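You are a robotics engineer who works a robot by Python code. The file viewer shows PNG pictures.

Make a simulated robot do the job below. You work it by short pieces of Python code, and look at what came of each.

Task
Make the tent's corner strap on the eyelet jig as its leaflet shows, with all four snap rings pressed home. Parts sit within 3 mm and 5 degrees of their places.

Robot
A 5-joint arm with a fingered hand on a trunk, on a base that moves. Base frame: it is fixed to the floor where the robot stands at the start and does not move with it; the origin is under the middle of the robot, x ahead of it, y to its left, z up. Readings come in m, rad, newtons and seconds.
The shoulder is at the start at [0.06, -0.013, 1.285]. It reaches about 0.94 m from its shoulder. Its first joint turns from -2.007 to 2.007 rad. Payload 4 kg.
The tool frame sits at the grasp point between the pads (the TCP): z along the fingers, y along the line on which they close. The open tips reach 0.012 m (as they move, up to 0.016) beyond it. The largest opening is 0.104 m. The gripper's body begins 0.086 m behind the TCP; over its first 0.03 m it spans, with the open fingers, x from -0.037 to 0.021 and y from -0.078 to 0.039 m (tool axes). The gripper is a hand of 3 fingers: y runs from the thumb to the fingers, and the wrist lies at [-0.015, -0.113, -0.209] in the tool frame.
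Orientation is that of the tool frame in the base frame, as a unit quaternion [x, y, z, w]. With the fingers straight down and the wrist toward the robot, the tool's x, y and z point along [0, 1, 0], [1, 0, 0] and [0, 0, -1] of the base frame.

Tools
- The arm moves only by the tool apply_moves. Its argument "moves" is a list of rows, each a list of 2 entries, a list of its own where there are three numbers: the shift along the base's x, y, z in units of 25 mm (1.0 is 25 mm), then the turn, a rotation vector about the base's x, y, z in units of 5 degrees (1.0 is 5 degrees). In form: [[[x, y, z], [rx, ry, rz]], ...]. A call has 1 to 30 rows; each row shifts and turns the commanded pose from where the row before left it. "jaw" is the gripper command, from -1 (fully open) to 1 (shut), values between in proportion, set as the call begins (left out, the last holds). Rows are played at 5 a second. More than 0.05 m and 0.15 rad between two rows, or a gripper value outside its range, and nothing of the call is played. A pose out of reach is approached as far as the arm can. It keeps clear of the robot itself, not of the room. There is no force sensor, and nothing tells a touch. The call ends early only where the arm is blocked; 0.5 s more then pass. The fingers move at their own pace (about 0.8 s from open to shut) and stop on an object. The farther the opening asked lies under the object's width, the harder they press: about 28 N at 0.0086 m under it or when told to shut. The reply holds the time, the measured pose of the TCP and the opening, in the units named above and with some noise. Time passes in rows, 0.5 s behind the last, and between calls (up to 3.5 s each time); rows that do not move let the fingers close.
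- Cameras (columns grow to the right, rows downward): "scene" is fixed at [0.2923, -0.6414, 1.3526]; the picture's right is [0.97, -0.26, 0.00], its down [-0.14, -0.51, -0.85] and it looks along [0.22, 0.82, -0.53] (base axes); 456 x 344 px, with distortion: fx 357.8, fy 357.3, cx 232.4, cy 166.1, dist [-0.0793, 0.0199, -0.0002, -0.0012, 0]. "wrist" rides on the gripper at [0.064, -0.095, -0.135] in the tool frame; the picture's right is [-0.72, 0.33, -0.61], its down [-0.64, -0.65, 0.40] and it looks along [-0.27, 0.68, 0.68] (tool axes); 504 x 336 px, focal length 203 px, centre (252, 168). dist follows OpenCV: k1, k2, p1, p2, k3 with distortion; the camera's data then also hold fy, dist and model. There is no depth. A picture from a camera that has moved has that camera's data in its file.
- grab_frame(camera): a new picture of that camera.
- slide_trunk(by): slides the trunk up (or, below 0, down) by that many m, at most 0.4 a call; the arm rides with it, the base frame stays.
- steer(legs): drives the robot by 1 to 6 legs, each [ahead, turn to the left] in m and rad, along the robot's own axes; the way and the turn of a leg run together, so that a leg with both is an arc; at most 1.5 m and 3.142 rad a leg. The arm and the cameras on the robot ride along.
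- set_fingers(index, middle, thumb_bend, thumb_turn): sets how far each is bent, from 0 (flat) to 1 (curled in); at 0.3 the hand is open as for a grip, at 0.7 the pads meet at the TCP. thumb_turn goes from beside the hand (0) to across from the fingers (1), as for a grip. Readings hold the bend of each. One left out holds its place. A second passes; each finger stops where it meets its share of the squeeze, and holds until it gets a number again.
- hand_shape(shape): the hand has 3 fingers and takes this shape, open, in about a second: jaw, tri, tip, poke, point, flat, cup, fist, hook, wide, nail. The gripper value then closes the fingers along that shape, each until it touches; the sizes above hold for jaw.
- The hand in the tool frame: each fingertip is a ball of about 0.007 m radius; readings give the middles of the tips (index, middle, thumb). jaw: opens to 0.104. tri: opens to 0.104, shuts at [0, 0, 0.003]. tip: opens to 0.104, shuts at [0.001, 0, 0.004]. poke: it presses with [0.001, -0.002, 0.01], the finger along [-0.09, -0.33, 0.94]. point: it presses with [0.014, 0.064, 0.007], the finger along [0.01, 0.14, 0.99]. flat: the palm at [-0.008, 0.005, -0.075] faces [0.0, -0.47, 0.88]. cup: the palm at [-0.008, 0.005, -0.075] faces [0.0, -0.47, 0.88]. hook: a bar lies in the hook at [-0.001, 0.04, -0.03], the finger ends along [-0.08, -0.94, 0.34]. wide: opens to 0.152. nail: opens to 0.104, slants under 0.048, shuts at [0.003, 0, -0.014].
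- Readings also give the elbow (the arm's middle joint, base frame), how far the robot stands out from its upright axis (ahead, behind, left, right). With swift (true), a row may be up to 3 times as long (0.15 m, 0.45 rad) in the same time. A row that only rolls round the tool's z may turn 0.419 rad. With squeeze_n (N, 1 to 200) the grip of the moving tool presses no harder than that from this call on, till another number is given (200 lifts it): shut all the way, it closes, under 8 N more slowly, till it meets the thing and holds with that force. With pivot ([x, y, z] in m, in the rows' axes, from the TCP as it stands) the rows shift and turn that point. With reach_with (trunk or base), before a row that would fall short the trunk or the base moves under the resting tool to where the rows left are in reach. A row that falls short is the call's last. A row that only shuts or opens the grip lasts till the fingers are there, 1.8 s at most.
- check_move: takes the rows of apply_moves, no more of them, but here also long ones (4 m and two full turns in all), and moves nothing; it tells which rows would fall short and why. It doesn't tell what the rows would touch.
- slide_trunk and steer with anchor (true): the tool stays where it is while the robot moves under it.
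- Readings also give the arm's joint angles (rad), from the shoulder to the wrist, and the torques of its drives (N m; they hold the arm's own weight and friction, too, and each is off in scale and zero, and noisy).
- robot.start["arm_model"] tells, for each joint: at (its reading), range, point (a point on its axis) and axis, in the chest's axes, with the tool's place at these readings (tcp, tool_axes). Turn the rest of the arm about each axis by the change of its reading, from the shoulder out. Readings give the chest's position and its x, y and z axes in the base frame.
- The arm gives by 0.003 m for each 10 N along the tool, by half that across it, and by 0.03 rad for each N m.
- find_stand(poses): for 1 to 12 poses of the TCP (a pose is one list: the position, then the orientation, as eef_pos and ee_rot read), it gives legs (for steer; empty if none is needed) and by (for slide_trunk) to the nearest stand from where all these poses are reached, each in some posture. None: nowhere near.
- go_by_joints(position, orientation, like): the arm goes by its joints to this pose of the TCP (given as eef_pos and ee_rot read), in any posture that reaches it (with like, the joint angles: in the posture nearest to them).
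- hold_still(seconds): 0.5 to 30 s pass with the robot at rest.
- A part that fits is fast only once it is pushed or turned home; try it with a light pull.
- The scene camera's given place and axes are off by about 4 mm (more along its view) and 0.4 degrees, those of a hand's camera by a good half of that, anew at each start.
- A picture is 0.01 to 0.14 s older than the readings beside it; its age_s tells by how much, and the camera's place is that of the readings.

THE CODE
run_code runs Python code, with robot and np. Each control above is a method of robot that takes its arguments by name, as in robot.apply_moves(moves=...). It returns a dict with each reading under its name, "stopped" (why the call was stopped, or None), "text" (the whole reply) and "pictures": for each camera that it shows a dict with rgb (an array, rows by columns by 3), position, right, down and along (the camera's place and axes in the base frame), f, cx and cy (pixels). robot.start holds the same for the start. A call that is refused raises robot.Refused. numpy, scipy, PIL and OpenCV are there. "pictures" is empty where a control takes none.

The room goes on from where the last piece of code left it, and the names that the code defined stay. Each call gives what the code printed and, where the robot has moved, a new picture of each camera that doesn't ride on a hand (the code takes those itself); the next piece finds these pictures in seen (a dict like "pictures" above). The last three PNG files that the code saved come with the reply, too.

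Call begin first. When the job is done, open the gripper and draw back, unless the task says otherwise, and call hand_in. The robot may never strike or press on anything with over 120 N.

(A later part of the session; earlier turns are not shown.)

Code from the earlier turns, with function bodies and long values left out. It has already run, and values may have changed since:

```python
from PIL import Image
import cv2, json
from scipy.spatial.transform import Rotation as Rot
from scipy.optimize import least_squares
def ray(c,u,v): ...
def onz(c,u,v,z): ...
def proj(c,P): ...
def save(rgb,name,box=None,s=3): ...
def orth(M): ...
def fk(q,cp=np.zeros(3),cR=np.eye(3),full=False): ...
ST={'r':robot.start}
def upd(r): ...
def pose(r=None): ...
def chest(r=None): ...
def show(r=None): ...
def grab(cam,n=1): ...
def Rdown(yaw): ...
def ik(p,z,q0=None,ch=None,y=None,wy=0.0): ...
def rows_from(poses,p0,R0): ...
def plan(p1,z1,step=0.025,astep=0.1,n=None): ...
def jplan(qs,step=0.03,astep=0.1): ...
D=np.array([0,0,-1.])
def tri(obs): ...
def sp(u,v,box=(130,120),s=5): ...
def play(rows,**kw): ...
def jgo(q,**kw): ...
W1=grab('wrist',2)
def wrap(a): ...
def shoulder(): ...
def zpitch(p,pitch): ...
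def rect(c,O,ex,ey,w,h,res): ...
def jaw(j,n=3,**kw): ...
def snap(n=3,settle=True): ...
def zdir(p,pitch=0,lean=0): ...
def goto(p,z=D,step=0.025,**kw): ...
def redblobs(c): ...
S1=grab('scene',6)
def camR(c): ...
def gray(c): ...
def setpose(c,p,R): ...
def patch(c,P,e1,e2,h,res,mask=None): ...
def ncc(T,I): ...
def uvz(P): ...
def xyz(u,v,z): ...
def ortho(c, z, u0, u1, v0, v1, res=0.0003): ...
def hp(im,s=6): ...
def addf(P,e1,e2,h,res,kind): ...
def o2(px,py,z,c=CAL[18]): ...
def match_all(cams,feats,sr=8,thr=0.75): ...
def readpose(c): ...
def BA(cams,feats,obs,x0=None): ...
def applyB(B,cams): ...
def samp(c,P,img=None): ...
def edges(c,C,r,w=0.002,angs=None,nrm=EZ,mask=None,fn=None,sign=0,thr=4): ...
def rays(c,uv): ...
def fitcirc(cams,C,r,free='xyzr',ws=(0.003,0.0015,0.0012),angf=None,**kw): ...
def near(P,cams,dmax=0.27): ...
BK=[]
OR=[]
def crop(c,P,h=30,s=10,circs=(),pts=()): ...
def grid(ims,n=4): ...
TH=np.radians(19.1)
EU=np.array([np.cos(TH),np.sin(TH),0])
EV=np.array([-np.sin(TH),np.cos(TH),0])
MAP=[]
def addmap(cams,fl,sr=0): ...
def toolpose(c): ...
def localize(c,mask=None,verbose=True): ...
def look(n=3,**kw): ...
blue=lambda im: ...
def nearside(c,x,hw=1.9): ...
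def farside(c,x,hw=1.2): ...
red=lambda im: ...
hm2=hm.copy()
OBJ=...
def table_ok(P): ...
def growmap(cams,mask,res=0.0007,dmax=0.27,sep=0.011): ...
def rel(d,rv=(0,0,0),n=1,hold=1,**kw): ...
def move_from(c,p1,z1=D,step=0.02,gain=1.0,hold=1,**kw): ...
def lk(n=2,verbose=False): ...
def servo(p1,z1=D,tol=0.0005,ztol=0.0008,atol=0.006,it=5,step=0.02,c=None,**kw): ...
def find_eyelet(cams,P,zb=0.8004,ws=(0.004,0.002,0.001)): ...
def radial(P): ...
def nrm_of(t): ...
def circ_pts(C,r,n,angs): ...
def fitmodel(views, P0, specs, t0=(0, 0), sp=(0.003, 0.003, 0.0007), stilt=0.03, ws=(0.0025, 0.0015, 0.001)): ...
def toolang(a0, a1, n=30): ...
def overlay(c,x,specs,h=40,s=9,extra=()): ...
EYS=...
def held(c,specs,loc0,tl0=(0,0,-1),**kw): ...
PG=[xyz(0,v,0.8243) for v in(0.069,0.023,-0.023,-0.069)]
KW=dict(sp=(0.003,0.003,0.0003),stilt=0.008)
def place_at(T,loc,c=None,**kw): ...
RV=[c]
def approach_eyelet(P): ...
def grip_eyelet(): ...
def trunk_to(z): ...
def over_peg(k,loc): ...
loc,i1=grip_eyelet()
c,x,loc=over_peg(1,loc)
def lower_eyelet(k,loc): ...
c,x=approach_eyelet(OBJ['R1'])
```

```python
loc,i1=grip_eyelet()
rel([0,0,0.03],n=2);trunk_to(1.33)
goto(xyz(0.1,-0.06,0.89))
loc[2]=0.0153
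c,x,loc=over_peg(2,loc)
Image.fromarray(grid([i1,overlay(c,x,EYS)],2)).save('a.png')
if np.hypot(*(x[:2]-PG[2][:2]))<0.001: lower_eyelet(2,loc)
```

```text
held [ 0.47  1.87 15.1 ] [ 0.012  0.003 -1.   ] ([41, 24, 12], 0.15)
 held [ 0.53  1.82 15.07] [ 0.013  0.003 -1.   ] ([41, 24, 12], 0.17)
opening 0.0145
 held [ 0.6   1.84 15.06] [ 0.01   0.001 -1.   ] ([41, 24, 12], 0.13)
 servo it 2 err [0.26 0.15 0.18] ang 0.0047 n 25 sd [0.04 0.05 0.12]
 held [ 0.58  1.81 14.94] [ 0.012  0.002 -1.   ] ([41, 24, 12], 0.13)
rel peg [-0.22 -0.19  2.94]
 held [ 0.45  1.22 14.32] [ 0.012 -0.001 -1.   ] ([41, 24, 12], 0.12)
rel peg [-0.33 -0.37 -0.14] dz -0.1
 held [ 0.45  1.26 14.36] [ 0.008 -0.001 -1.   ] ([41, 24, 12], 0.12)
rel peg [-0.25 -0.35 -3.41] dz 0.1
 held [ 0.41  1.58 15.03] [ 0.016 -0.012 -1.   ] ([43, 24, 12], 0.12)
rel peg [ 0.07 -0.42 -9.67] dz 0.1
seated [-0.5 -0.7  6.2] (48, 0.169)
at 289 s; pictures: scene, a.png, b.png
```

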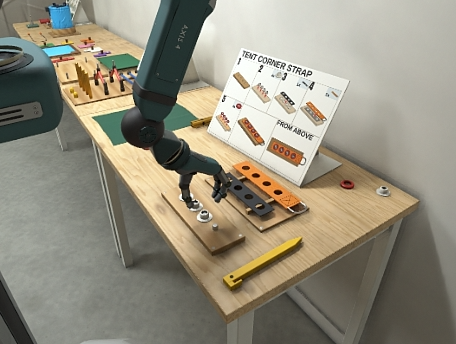

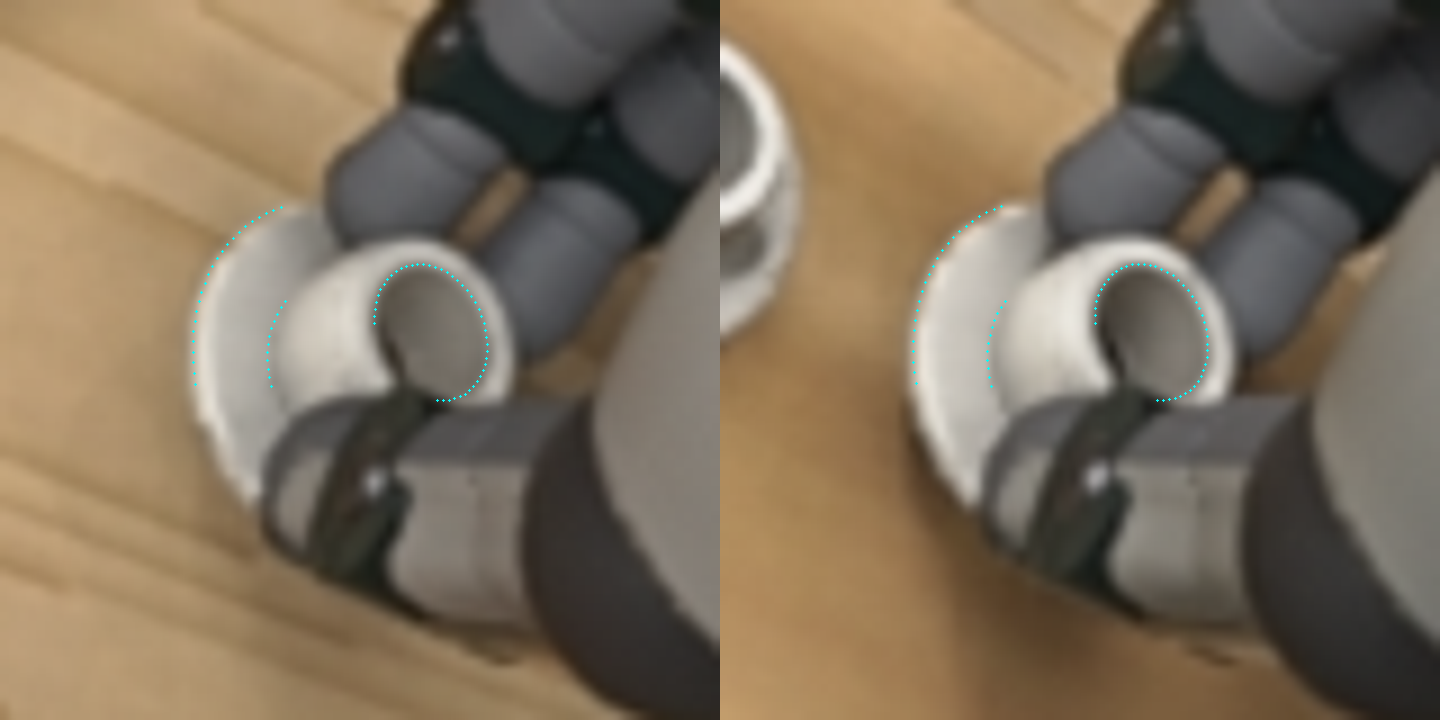

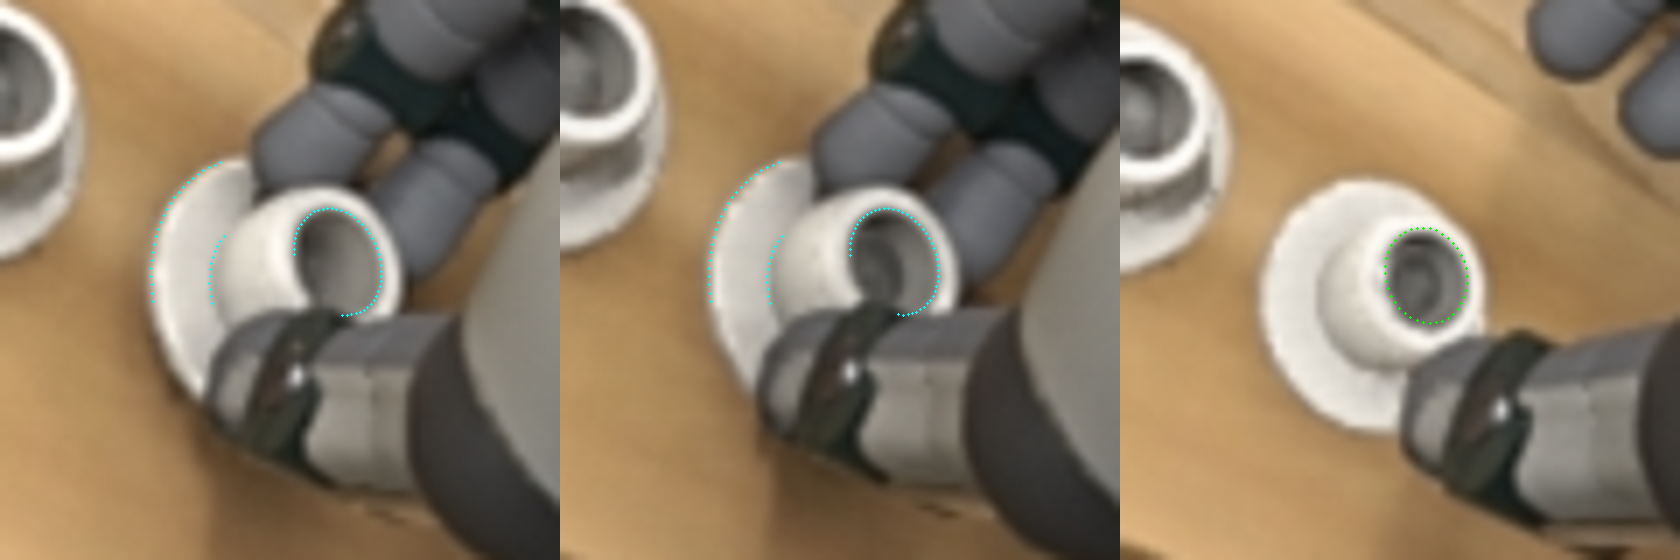

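```python
def loc_scene(c,it=2):
    d=dict(c);d.pop('g',None)
    p0=np.array(c['position']);R0=camR(c);x=np.zeros(8)
    for k in range(it):
        X=[];UV=[]
        for f in MAP:
            if f['kind']=='table' and np.abs(f['T']).std()<1.5: continue
            I=patch(d,f['P'],f['e1'],f['e2'],f['h']+(16 if k==0 else 6),f['res'])
            if I is None: continue
            m=ncc(cv2.GaussianBlur(f['T'],(0,0),1.5),hp(cv2.GaussianBlur(I,(0,0),0.8)))
            if m is None or m[1]<0.8 or m[2][0]/m[2][1]<0.05: continue
            X.append(f['P']);UV.append(proj(d,f['P']+f['res']*(m[0][0]*f['e1']+m[0][1]*f['e2']))[0])
        X=np.array(X);UV=np.array(UV)
        def mk(x):
            e=setpose(d,p0+x[:3],Rot.from_rotvec(x[3:6]).as_matrix()@R0);e['cx']=c['cx']+x[6];e['cy']=c['cy']+x[7];return e
        s=least_squares(lambda x:np.r_[((proj(mk(x),X)-UV)/0.15).ravel(),x[:3]/0.006,x[3:6]/0.01,(x[6:]+.5)/0.3],x,loss='cauchy',x_scale=[.001]*6+[.3]*2);x=s.x;d=mk(x)
        print(len(X),np.median(np.linalg.norm(proj(d,X)-UV,axis=1)),x)
    return d
SC=loc_scene(S1,3)
for p in BK+OR:
    b,s=fitcirc([SC],p[:3],p[3],free='xy');print(np.round((b[:3]-p[:3])*1000,2),s)
def scene(n=4):
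    c=grab('scene',n);d=dict(SC);d['rgb']=c['rgb'];d.pop('g',None);return d
goto(xyz(0.2,-0.2,0.92));jaw(0.35);c=lk();s=scene()
ey_,ez_=c['tR'][:,1],c['tR'][:,2]
im=rect(s,c['tp']-0.15*ey_-0.2*ez_,ey_,ez_,0.25,0.23,0.0003)
for y in np.arange(-0.15,0.1,0.01): cv2.line(im,(int((y+0.15)/0.0003),0),(int((y+0.15)/0.0003),766),(0,255,0) if abs(round(y*100))%5==0 else (90,90,200),1)
Image.fromarray(im).save('a.png');print(ST['r']['fingertips'],ST['r']['stands out'],uvz(c['tp']))
```

```text
75 0.12116298144264057 [ 0.004   0.0038 -0.0039  0.0024 -0.0088 -0.0016 -0.4818 -0.5798]
101 0.128934452584911 [ 0.004   0.004  -0.0044  0.0028 -0.009  -0.0013 -0.6271 -0.6224]
103 0.13261569152059935 [ 0.004   0.0041 -0.0042  0.0027 -0.0089 -0.0011 -0.675  -0.6446]
[-0.55 -1.27  0.  ] (48, 0.414)
[ 0.09 -0.05  0.  ] (48, 0.213)
[0.03 0.7  0.  ] (48, 0.256)
[ 0.06 -0.18  0.  ] (48, 0.316)
[0.18 0.03 0.  ] (48, 0.15)
[-0.08  0.64  0.  ] (48, 0.223)
[0.42 0.06 0.  ] (48, 0.168)
[-0.06  0.79  0.  ] (48, 0.203)
[[0.0085, 0.0239, 0.0037], [-0.0091, 0.0236, 0.0044], [0.0, -0.0235, 0.0037]] [0.64, 0.286, 0.326, 0.326] [ 0.1978 -0.1995  0.9201]
at 294 s; pictures: scene, a.png
```

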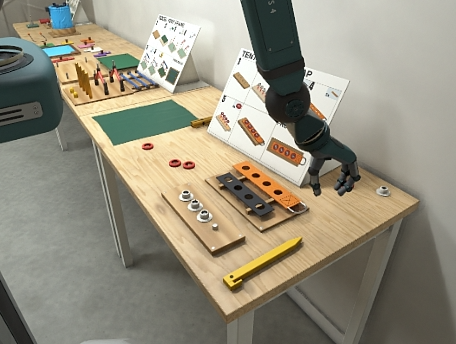

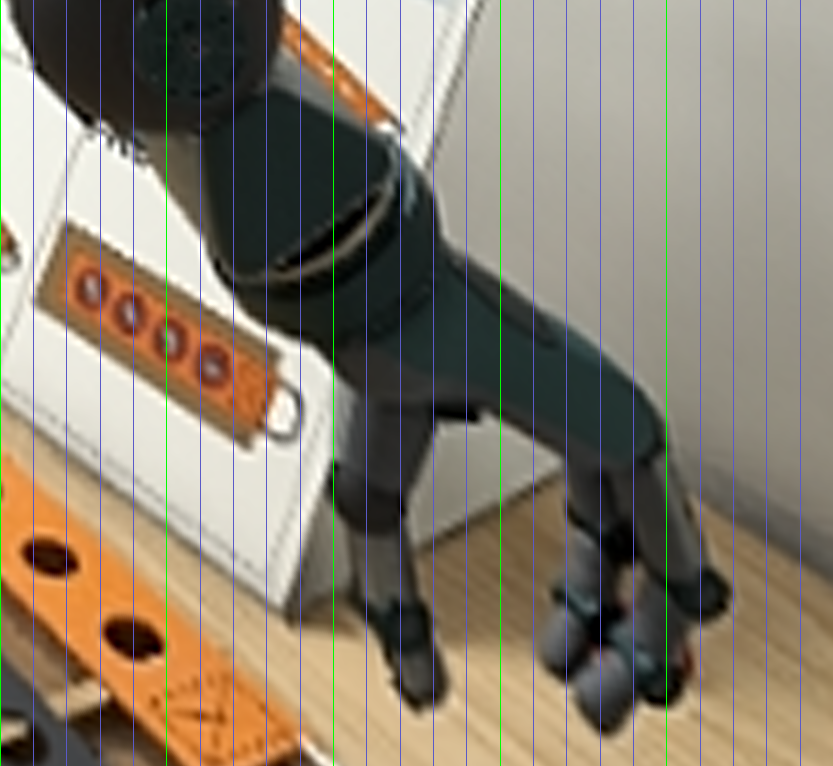

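```python
r=upd(robot.steer(legs=[[0.025,0]]));x_,y_,h_=r['robot x, y, heading'];print('base',uvz([x_,y_,0]),h_)
goto(xyz(0.28,-0.18,1.0));trunk_to(1.22);goto(xyz(0.33,-0.18,0.95));trunk_to(1.16)
goto(xyz(0.41,-0.19,0.875));c=lk(3,True);show();print(ST['r']['stands out'])
growmap([c],hm2)
b,s=fitcirc([c],OBJ['R3'],0.0066,free='xy',sign=1,ws=(0.004,0.002,0.001));print(b,s,OBJ['R3'])
save(c['rgb'],'a.png',s=3)
```

```text
base [-0.365   0.0103  0.    ] 0.343
  loc n 24 med 0.07 d [ 0.1  0.1  0.2 -0.3  0.   0.6] sd [0.09 0.09 0.13]
t 302.1 p [ 0.8457 -0.0286  0.8749] z [-0.0042 -0.0015 -1.    ] y [ 0.999   0.0452 -0.0043] open 0.0355 q [0.297, 1.127, 0.0, 1.089, 0.0, 0.284, 0.0] base [0.0466, -0.0947, 0.343] chz 1.1576
[0.831, 0.286, 0.326, 0.326]
map 335
[ 0.8801 -0.0098  0.8167  0.0066] (48, 0.194) [ 0.8797 -0.01    0.8167]
at 302 s; pictures: scene, a.png
```

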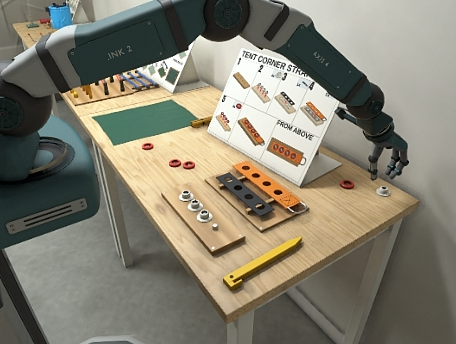

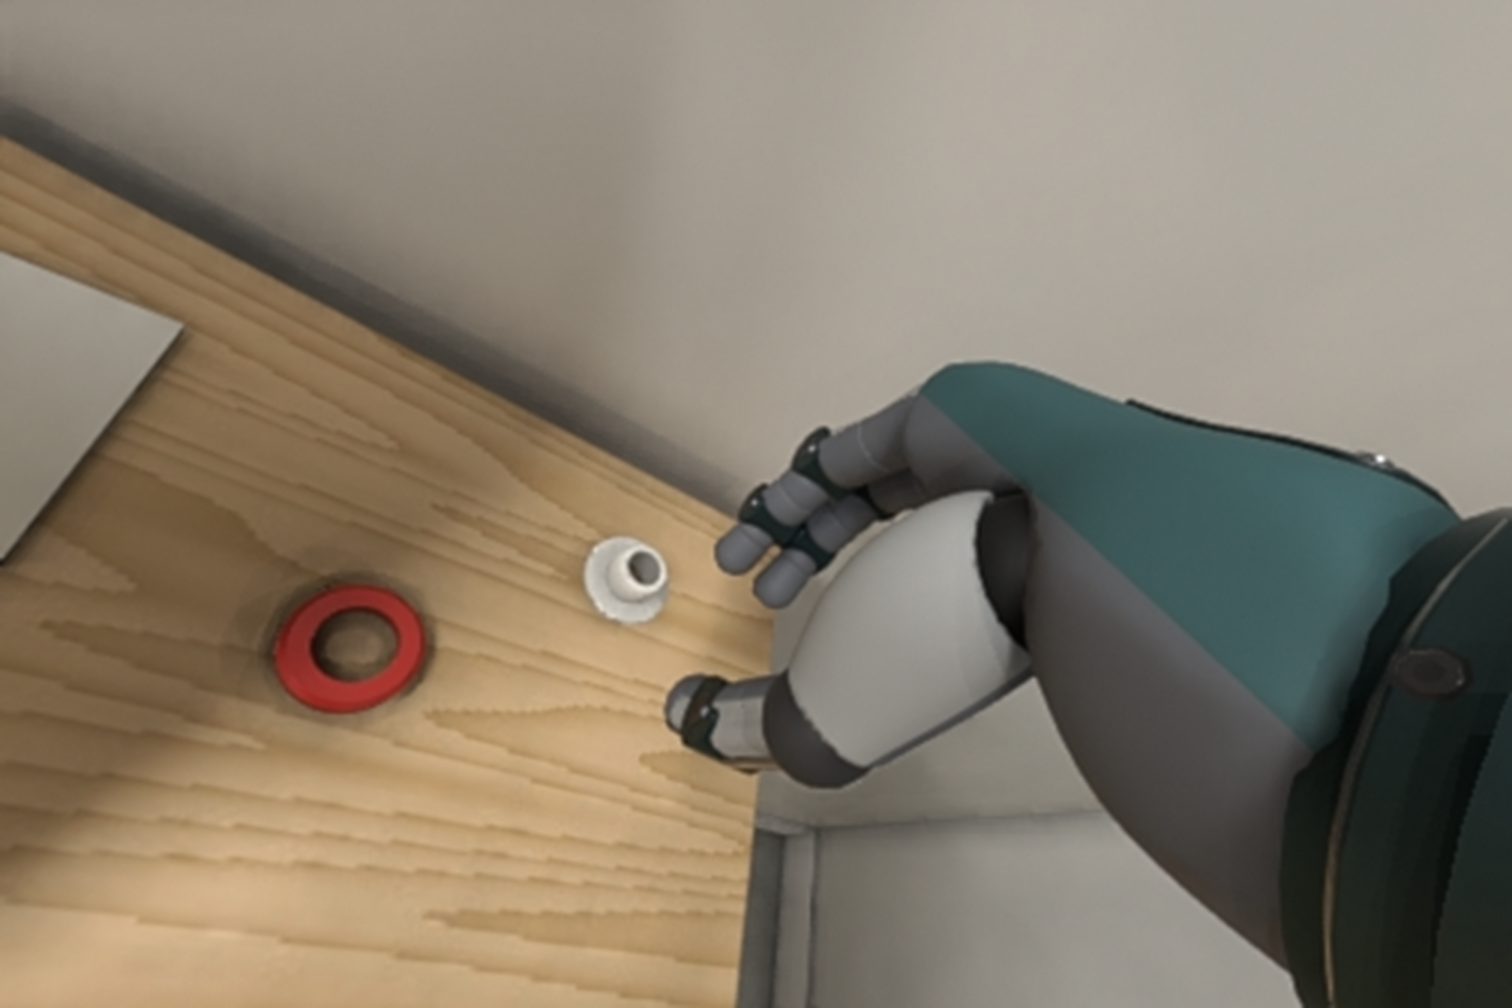

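```python
print('foot',[uvz(onz(c,u/3-.5,v/3-.5,0)) for u,v in[(783,840),(776,1000)]],'top',[uvz(onz(c,u/3-.5,v/3-.5,0.08)) for u,v in[(818,835),(813,1000)]])
print('table edge',[uvz(onz(c,u/3-.5,v/3-.5,0.8)) for u,v in[(400,343),(720,512)]])
b,s=fitcirc([c,RV[2]],OBJ['D'],0.0103,free='xy',sign=-1,fn=lambda im:-im[...,0],ws=(0.004,0.002,0.001),angf=farside);print(b,s,OBJ['D'])
wall=uvz(onz(c,776/3-.5,1000/3-.5,0))[0]
if wall>0.51:
    c,x=approach_eyelet(OBJ['R3']);print(ST['r']['stands out'])
```

```text
foot [array([ 0.4969, -0.9357,  0.    ]), array([ 0.26  , -0.9474,  0.    ])] top [array([ 0.5057, -0.9511,  0.08  ]), array([ 0.2702, -0.9575,  0.08  ])]
table edge [array([ 0.5046, -0.0731,  0.8   ]), array([ 0.5041, -0.2199,  0.8   ])]
[0.8043 0.0439 0.808  0.0103] (80, 0.137) [0.8021 0.0453 0.808 ]
at 302 s; pictures: none, as the robot has not moved
```

```python
print(uvz(onz(c,783/3-.5,832/3-.5,0)),uvz(onz(c,818/3-.5,828/3-.5,0.08)))
OBJ['D']=b[:3]
c,x=approach_eyelet(OBJ['R3']);print(ST['r']['stands out'],ST['r']['joint torques'])
```

```text
[ 0.5102 -0.9342  0.    ] [ 0.5171 -0.9503  0.08  ]
 servo it 1 err [0.83 0.13 0.39] ang 0.0015 n 16 sd [0.07 0.07 0.15]
 check [0.6 0.3] (30, 0.184)
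 servo it 3 err [-0.35  0.16  0.2 ] ang 0.0023 n 13 sd [0.06 0.04 0.13]
 in tool [ 0.6  1.4 14.9] ([45, 24, 12], 0.19)
[0.869, 0.286, 0.326, 0.326] [-0.12, -24.25, -0.28, -7.15, -0.02, -0.66, 0.08]
at 308 s; pictures: scene, a.png
```

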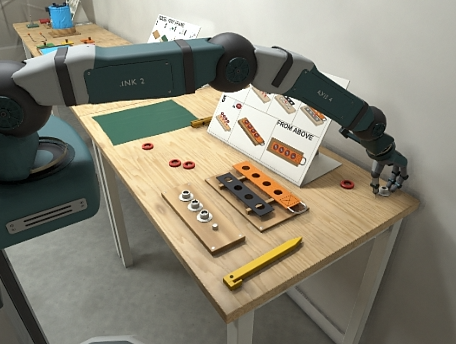

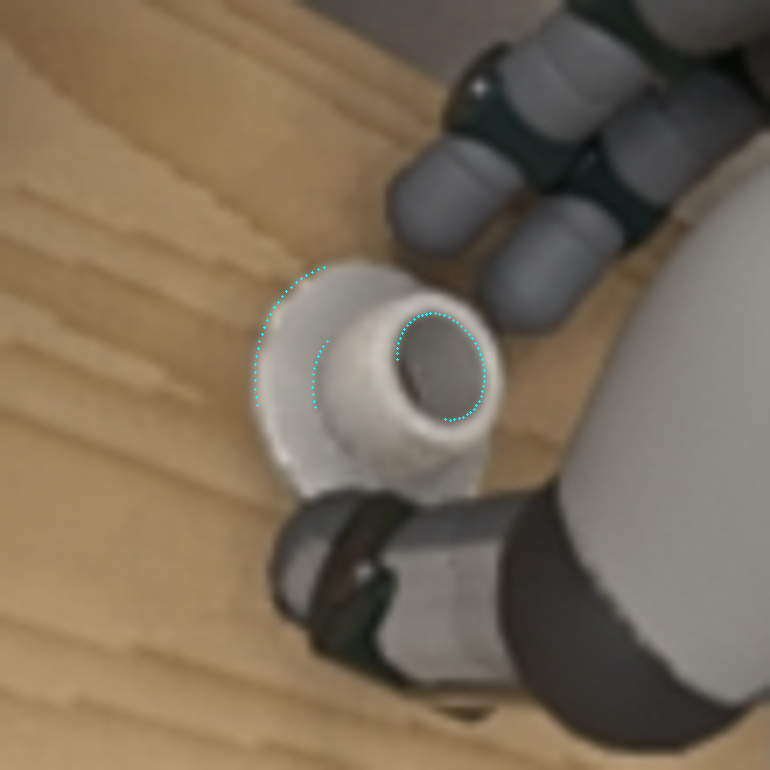

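```python
loc,i1=grip_eyelet()
goto(xyz(0.33,-0.18,0.86));trunk_to(1.24);goto(xyz(0.2,-0.15,0.87));trunk_to(1.35)
goto(xyz(0.08,-0.08,0.885));show()
loc[2]=0.015
c,x,loc=over_peg(3,loc)
Image.fromarray(grid([i1,overlay(c,x,EYS)],2)).save('a.png')
if np.hypot(*(x[:2]-PG[3][:2]))<0.001: lower_eyelet(3,loc)
```

```text
held [ 0.41  2.04 14.85] [ 0.014  0.003 -1.   ] ([41, 24, 12], 0.19)
 held [-0.12  1.61 14.85] [ 0.014  0.003 -1.   ] ([41, 24, 11], 0.23)
opening 0.0139
t 322.4 p [ 0.497  -0.0356  0.8854] z [-0.0014 -0.0015 -1.    ] y [ 0.9974  0.0721 -0.0015] open 0.0142 q [0.272, 1.168, 0.0, 2.213, 0.0, -0.883, -0.003] base [0.0466, -0.0947, 0.343] chz 1.3494
 held [ 0.68  0.97 14.72] [ 0.    -0.003 -1.   ] ([43, 24, 11], 0.12)
 servo it 3 err [-0.08  0.17 -0.45] ang 0.0017 n 12 sd [0.06 0.08 0.17]
 held [ 0.71  1.24 14.34] [-0.002 -0.001 -1.   ] ([43, 24, 12], 0.11)
rel peg [ 0.35 -0.15  3.83]
 held [ 0.65  1.35 14.38] [-0.003 -0.005 -1.   ] ([43, 24, 12], 0.1)
rel peg [ 0.55 -0.31 -0.11] dz -0.0
 held [ 0.79  1.26 14.26] [-0.01  -0.005 -1.   ] ([42, 24, 12], 0.12)
rel peg [ 0.4  -0.02 -3.6 ] dz -0.1
 held [ 0.66  1.36 14.37] [-0.004 -0.01  -1.   ] ([42, 24, 12], 0.1)
rel peg [ 0.51 -0.08 -9.85] dz -0.8
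seated [ 0.6 -0.3  6.2] (48, 0.243)
at 336 s; pictures: scene, a.png, b.png
```

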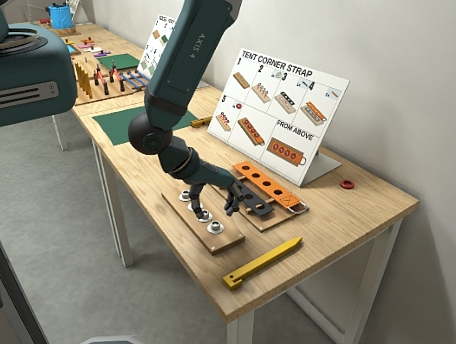

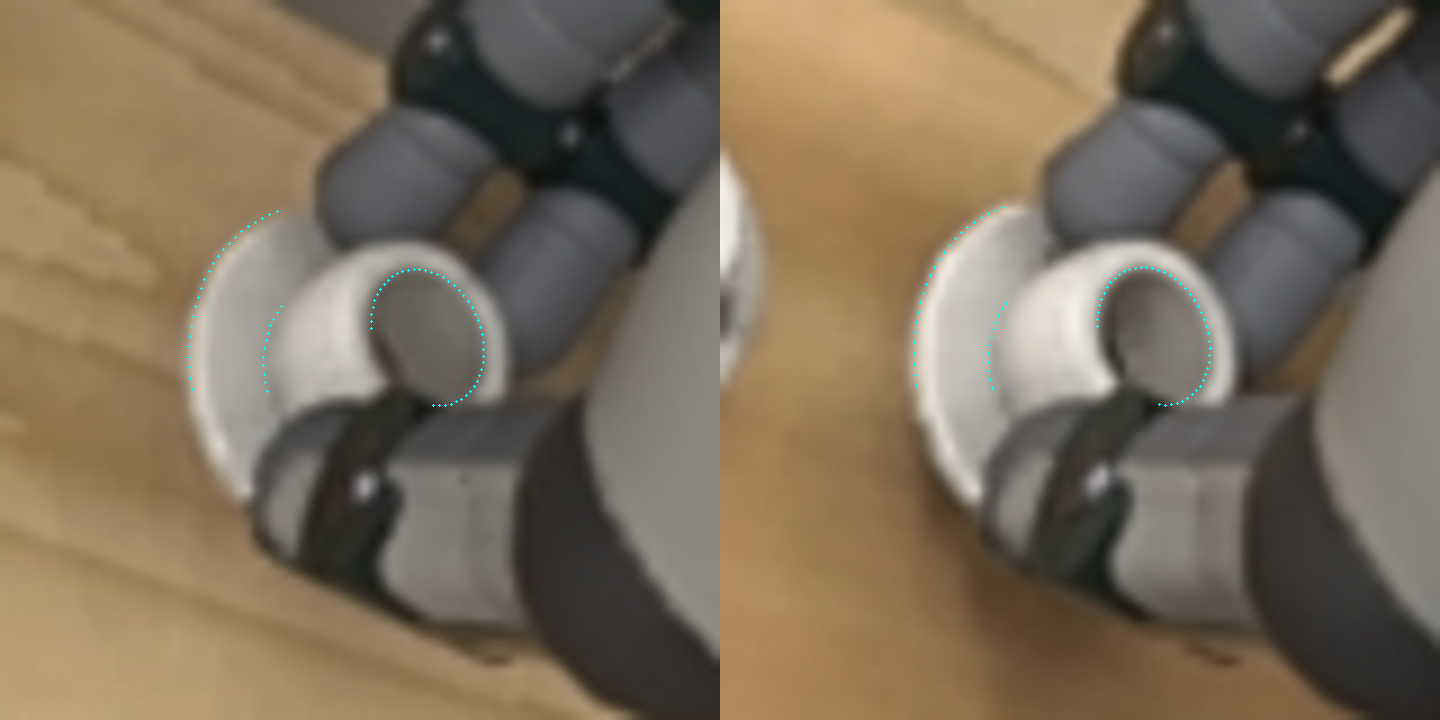

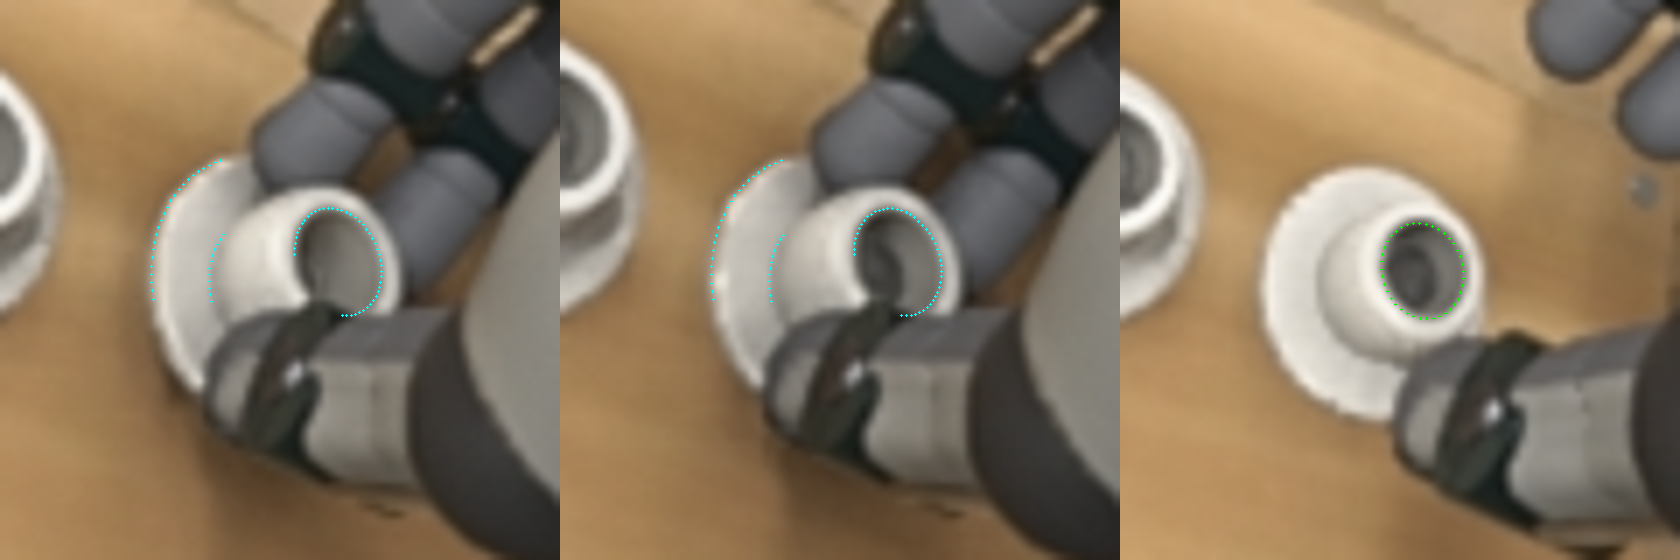

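```python
goto(xyz(0.10,-0.03,0.90))
r=upd(robot.steer(legs=[[-0.10,0]]));x_,y_,h_=r['robot x, y, heading'];print('base',uvz([x_,y_,0]),h_,'sh',uvz(shoulder()))
def yawof(c): y=c['tR'][:,1];return np.degrees(np.arctan2(y@EV,y@EU))
dv=-0.0005-uvz(shoulder())[1];dh=np.arcsin(np.sin(h_-TH)+dv/0.06)-(h_-TH);print(dh)
r=upd(robot.steer(legs=[[0,float(dh)]]));print('sh',uvz(shoulder()))
trunk_to(1.36)
SV=[]
for (u,v,z),pi in[((0.0,0.0,0.88),0),((0.0,-0.08,0.88),0),((0.05,-0.10,0.89),-0.2),((0.125,-0.08,0.88),0),((0.2,-0.07,0.89),-0.2),((0.125,0.0,0.88),0)]:
    p=xyz(u,v,z);goto(p,zdir(p,pi));c=lk(3,True);SV.append(c);print(uvz(c['tp']),yawof(c),c['tR'][:,2]@EV)
EYP=[]
for k in range(4):
    b,s=fitcirc(SV[:3],PG[k]+[0,0,0.0062],0.0066,free='xyz',sign=1,ws=(0.002,0.001),mask=hm2);print('eyelet',uvz(b[:3])*1000,s);EYP.append(b[:3])
for L in(BK,OR):
    for k in range(4):
        b,s=fitcirc(SV[2:],L[k][:3],L[k][3],mask=hm2,ws=(0.002,0.001));print('hole',uvz(b[:3])*1000,b[3]*2000,s)
im=ortho(SV[4],0.823,0.08,0.25,-0.16,0.14,0.0002)
Image.fromarray(im).save('a.png');save(SV[2]['rgb'],'b.png',s=3)
```

```text
base [-0.4656  0.0069  0.    ] 0.344 sh [-0.4029  0.0056  1.3409]
-0.10182332131403236
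sh [-0.4037  0.0003  1.3408]
  loc n 51 med 0.1 d [-0.8  0.4 -0.2  0.1 -2.3  0.4] sd [0.04 0.06 0.12]
[0.0005 0.0012 0.8798] -1.923111022684037 0.00048097015839043553
  loc n 20 med 0.12 d [ 0.1 -0.  -0.4  0.7 -0.6 -0.2] sd [0.07 0.09 0.16]
[-0.0023 -0.0792  0.8808] -13.111523977205604 -0.0005131279804833369
  loc n 15 med 0.28 d [ 0.7  0.3 -0.6 -0.1  0.1  1.1] sd [0.1  0.13 0.18]
[ 0.0483 -0.1017  0.8904] -13.944228162800883 0.04076677885955301
  loc n 14 med 0.14 d [-0.   0.4  0.3 -0.4 -0.   0.6] sd [0.09 0.11 0.19]
[ 0.1275 -0.079   0.8782] -9.983520307163078 0.001910385825291095
  loc n 16 med 0.07 d [-0.5  0.9  0.1  0.8  0.1 -0.3] sd [0.15 0.12 0.18]
[ 0.2018 -0.0701  0.8904] -7.356262283053763 0.020079520621651317
  loc n 25 med 0.06 d [-0.4 -0.4 -0.2 -0.7  0.2 -0.4] sd [0.1  0.09 0.2 ]
[0.1256 0.0016 0.8795] -1.635610791044908 0.002150054884762815
eyelet [ -0.2054  68.1613 831.9593] (89, 0.151)
eyelet [  0.2963  22.2774 830.8344] (144, 0.241)
eyelet [ -0.6728 -23.3982 830.9175] (95, 0.182)
eyelet [  0.4191 -69.0599 830.7954] (85, 0.243)
hole [125.3773  68.5111 822.3849] 22.398031033286202 (168, 0.093)
hole [125.4512  22.4106 822.2675] 22.277822167842764 (192, 0.114)
hole [125.4062 -23.5911 822.3119] 22.273255030485583 (144, 0.13)
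hole [125.6076 -69.4032 821.1053] 21.85646879837534 (130, 0.15)
hole [197.3838  88.6804 822.9196] 21.965150700817574 (192, 0.122)
hole [197.3363  42.6107 822.975 ] 21.975515425197475 (192, 0.13)
hole [197.285   -3.4255 822.9607] 21.865141626274234 (153, 0.121)
hole [197.3524 -49.6784 823.0394] 22.10394711642083 (144, 0.135)
at 352 s; pictures: scene, a.png, b.png
```

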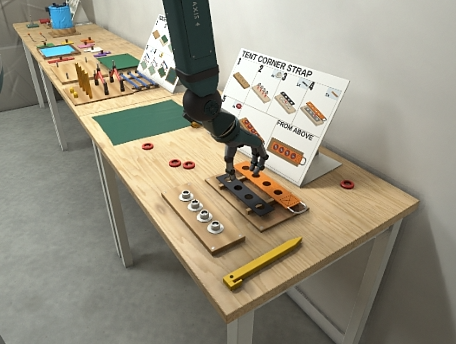

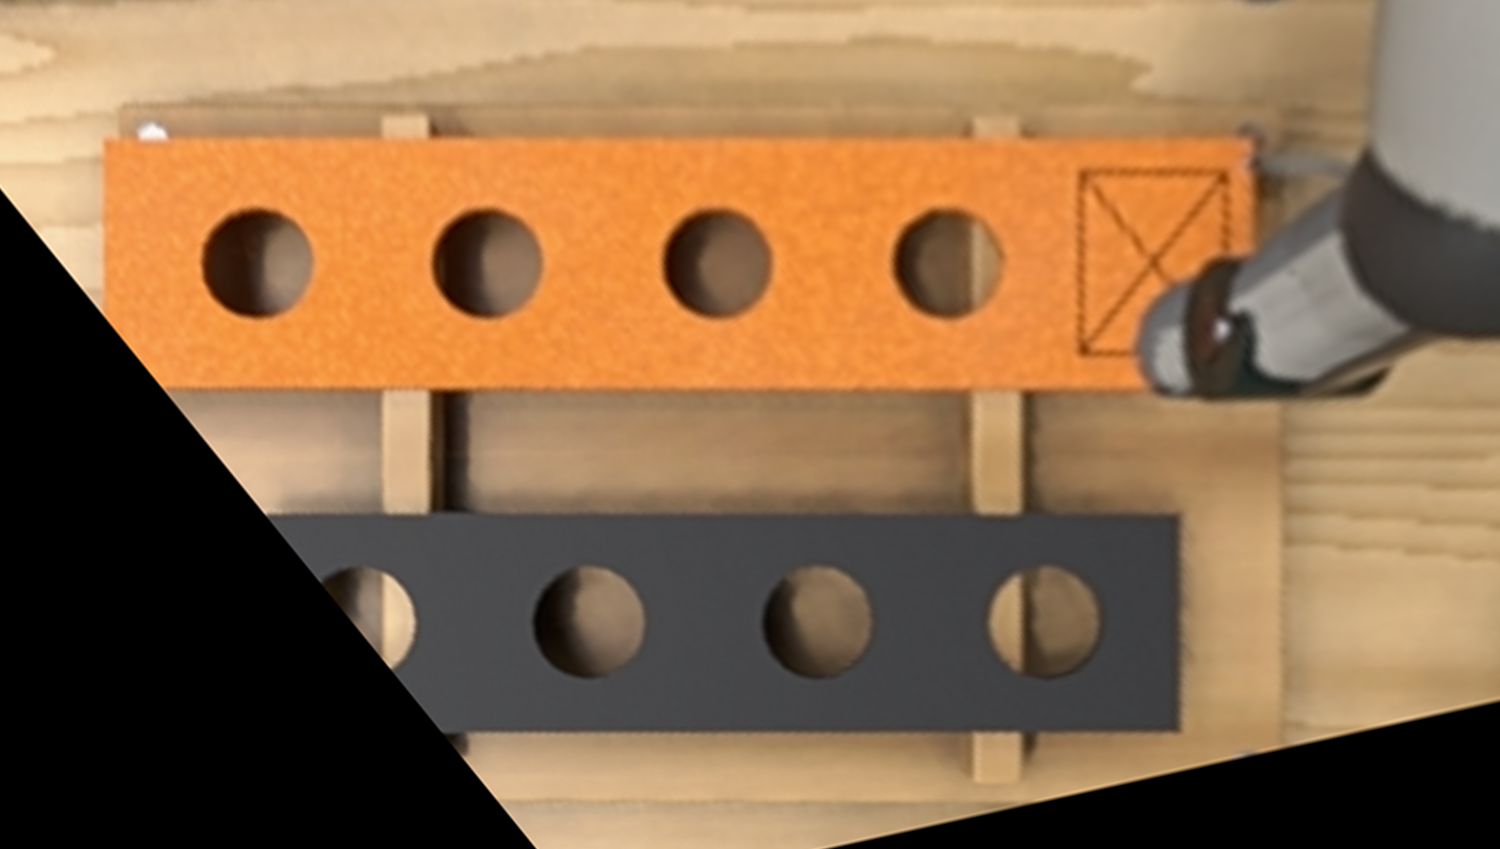

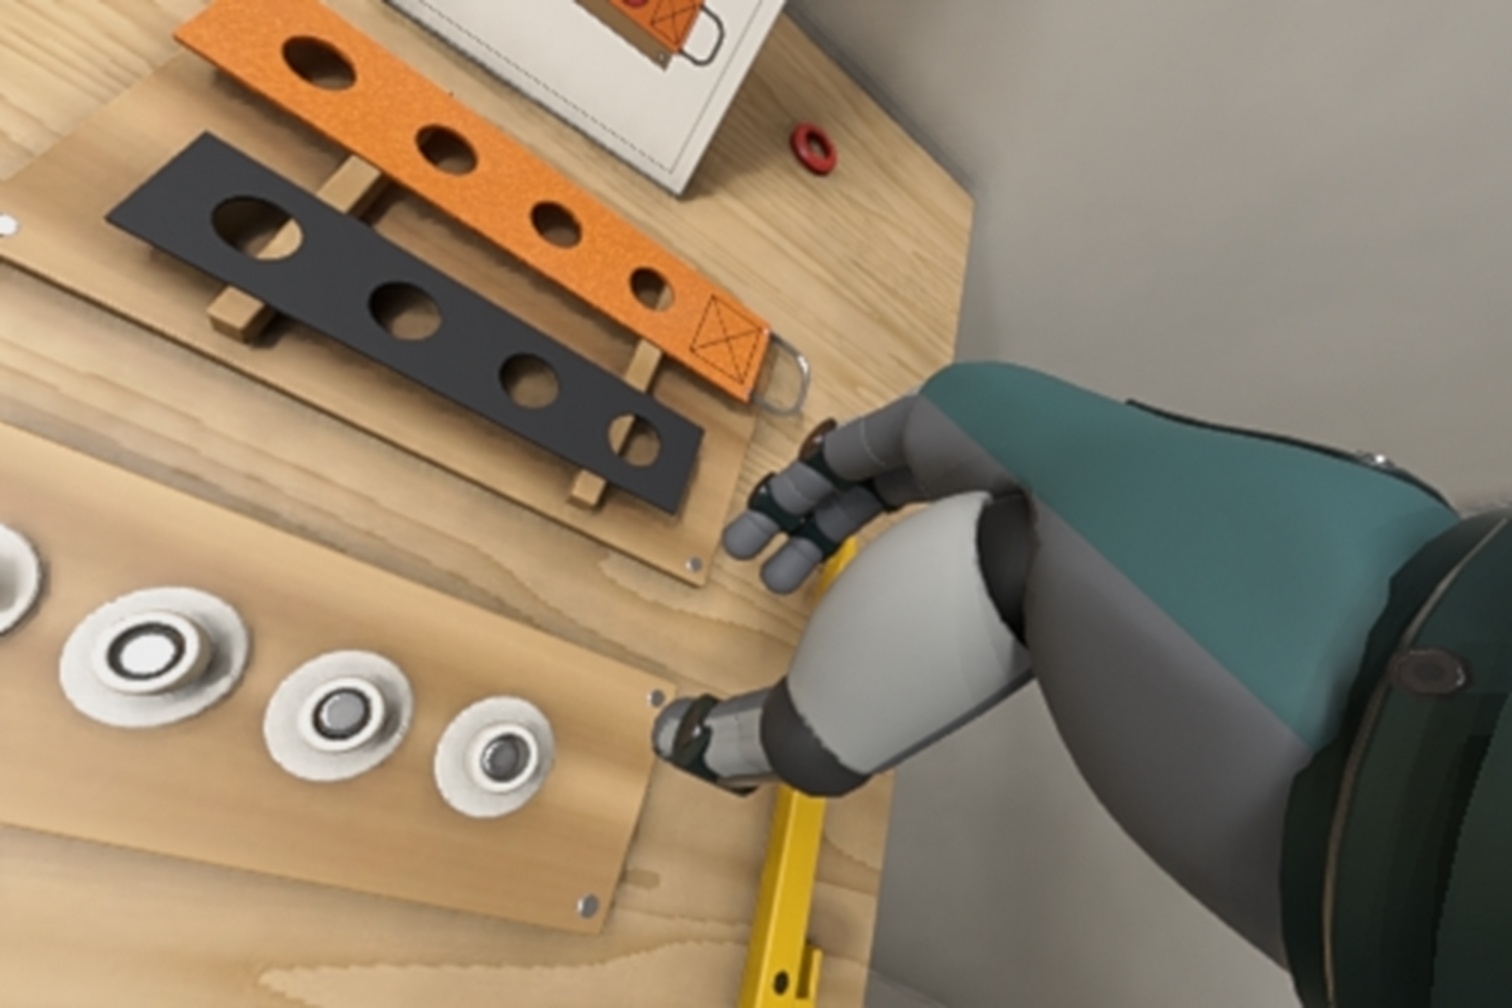

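```python
goto(xyz(0.03,-0.03,0.93))
def base_uv():
    x_,y_,h_=ST['r']['robot x, y, heading'];return np.r_[uvz([x_,y_,0])[:2],h_-TH]
print(base_uv())
upd(robot.steer(legs=[[0,float(0.5-base_uv()[2])]]));b=base_uv();print(b)
upd(robot.steer(legs=[[float(-(b[1]+0.024)/np.sin(b[2])),0]]));b=base_uv();print(b)
dh=np.arcsin((-0.015-b[1])/0.06)-b[2]
upd(robot.steer(legs=[[0,float(dh)]]));print(base_uv(),uvz(shoulder()));show()
trunk_to(1.30)
jaw(-0.02)
goto(xyz(0.1254,-0.0005,0.87));c=lk(3,True);print(uvz(c['tp']),yawof(c),c['tR'][:,2]@EV,ST['r']['opening'],ST['r']['fingertips'])
```

```text
[-0.4658  0.0042 -0.1024]
[-0.4637  0.0003  0.4976]
[-0.5079 -0.0201  0.4956]
[-0.5064 -0.019   0.0906] [-0.4489 -0.0124  1.3567]
t 358.3 p [0.3662 0.0449 0.9298] z [-0.0006  0.0028 -1.    ] y [0.9159 0.4014 0.0006] open 0.0454 q [0.005, 1.042, 0.0, 2.182, 0.0, -0.728, 0.003] base [-0.0774, -0.1686, 0.424] chz 1.3567
  loc n 24 med 0.08 d [-0.3 -0.8  0.3  0.7  0.2 -0.2] sd [0.08 0.07 0.15]
[ 0.1254 -0.0027  0.8678] -0.3885117491929297 -0.0012305942532564505 0.0512 [[0.0081, 0.0327, 0.0041], [-0.01, 0.0336, 0.0035], [-0.0001, -0.0341, 0.0029]]
at 363 s; pictures: scene
```

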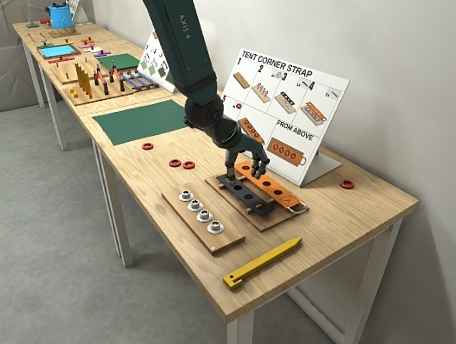

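```python
G=xyz(0.1254,-0.0005,0)
c=servo(G+[0,0,0.84],c=c,tol=0.0008,ztol=0.002)
b0,s=fitcirc([c],BK[0][:3],0.0111,free='xy');b1,s=fitcirc([c],BK[1][:3],0.0111,free='xy');print(uvz(b0[:3])*1000,uvz(b1[:3])*1000)
assert np.linalg.norm(b0[:2]-BK[0][:2])<0.0015
c=servo(G+[0,0,0.8245],c=c,tol=0.0006,ztol=0.0005,step=0.008);print(yawof(c),c['tR'][:,2])
c=lk(3);save(c['rgb'],'a.png',(100,90,380,300),5)
s=scene();Image.fromarray(crop(s,c['tp'],40,12)).save('b.png')
```

```text
servo it 4 err [ 0.56 -0.3  -0.64] ang 0.0021 n 20 sd [0.09 0.1  0.2 ]
[125.2118  68.5166 822.7257] [125.0897  22.538  822.9229]
 servo it 5 err [-0.56 -0.38 -0.72] ang 0.0035 n 15 sd [0.09 0.11 0.2 ]
-0.39740509850439065 [-0.0032  0.0014 -1.    ]
at 374 s; pictures: scene, a.png, b.png
```

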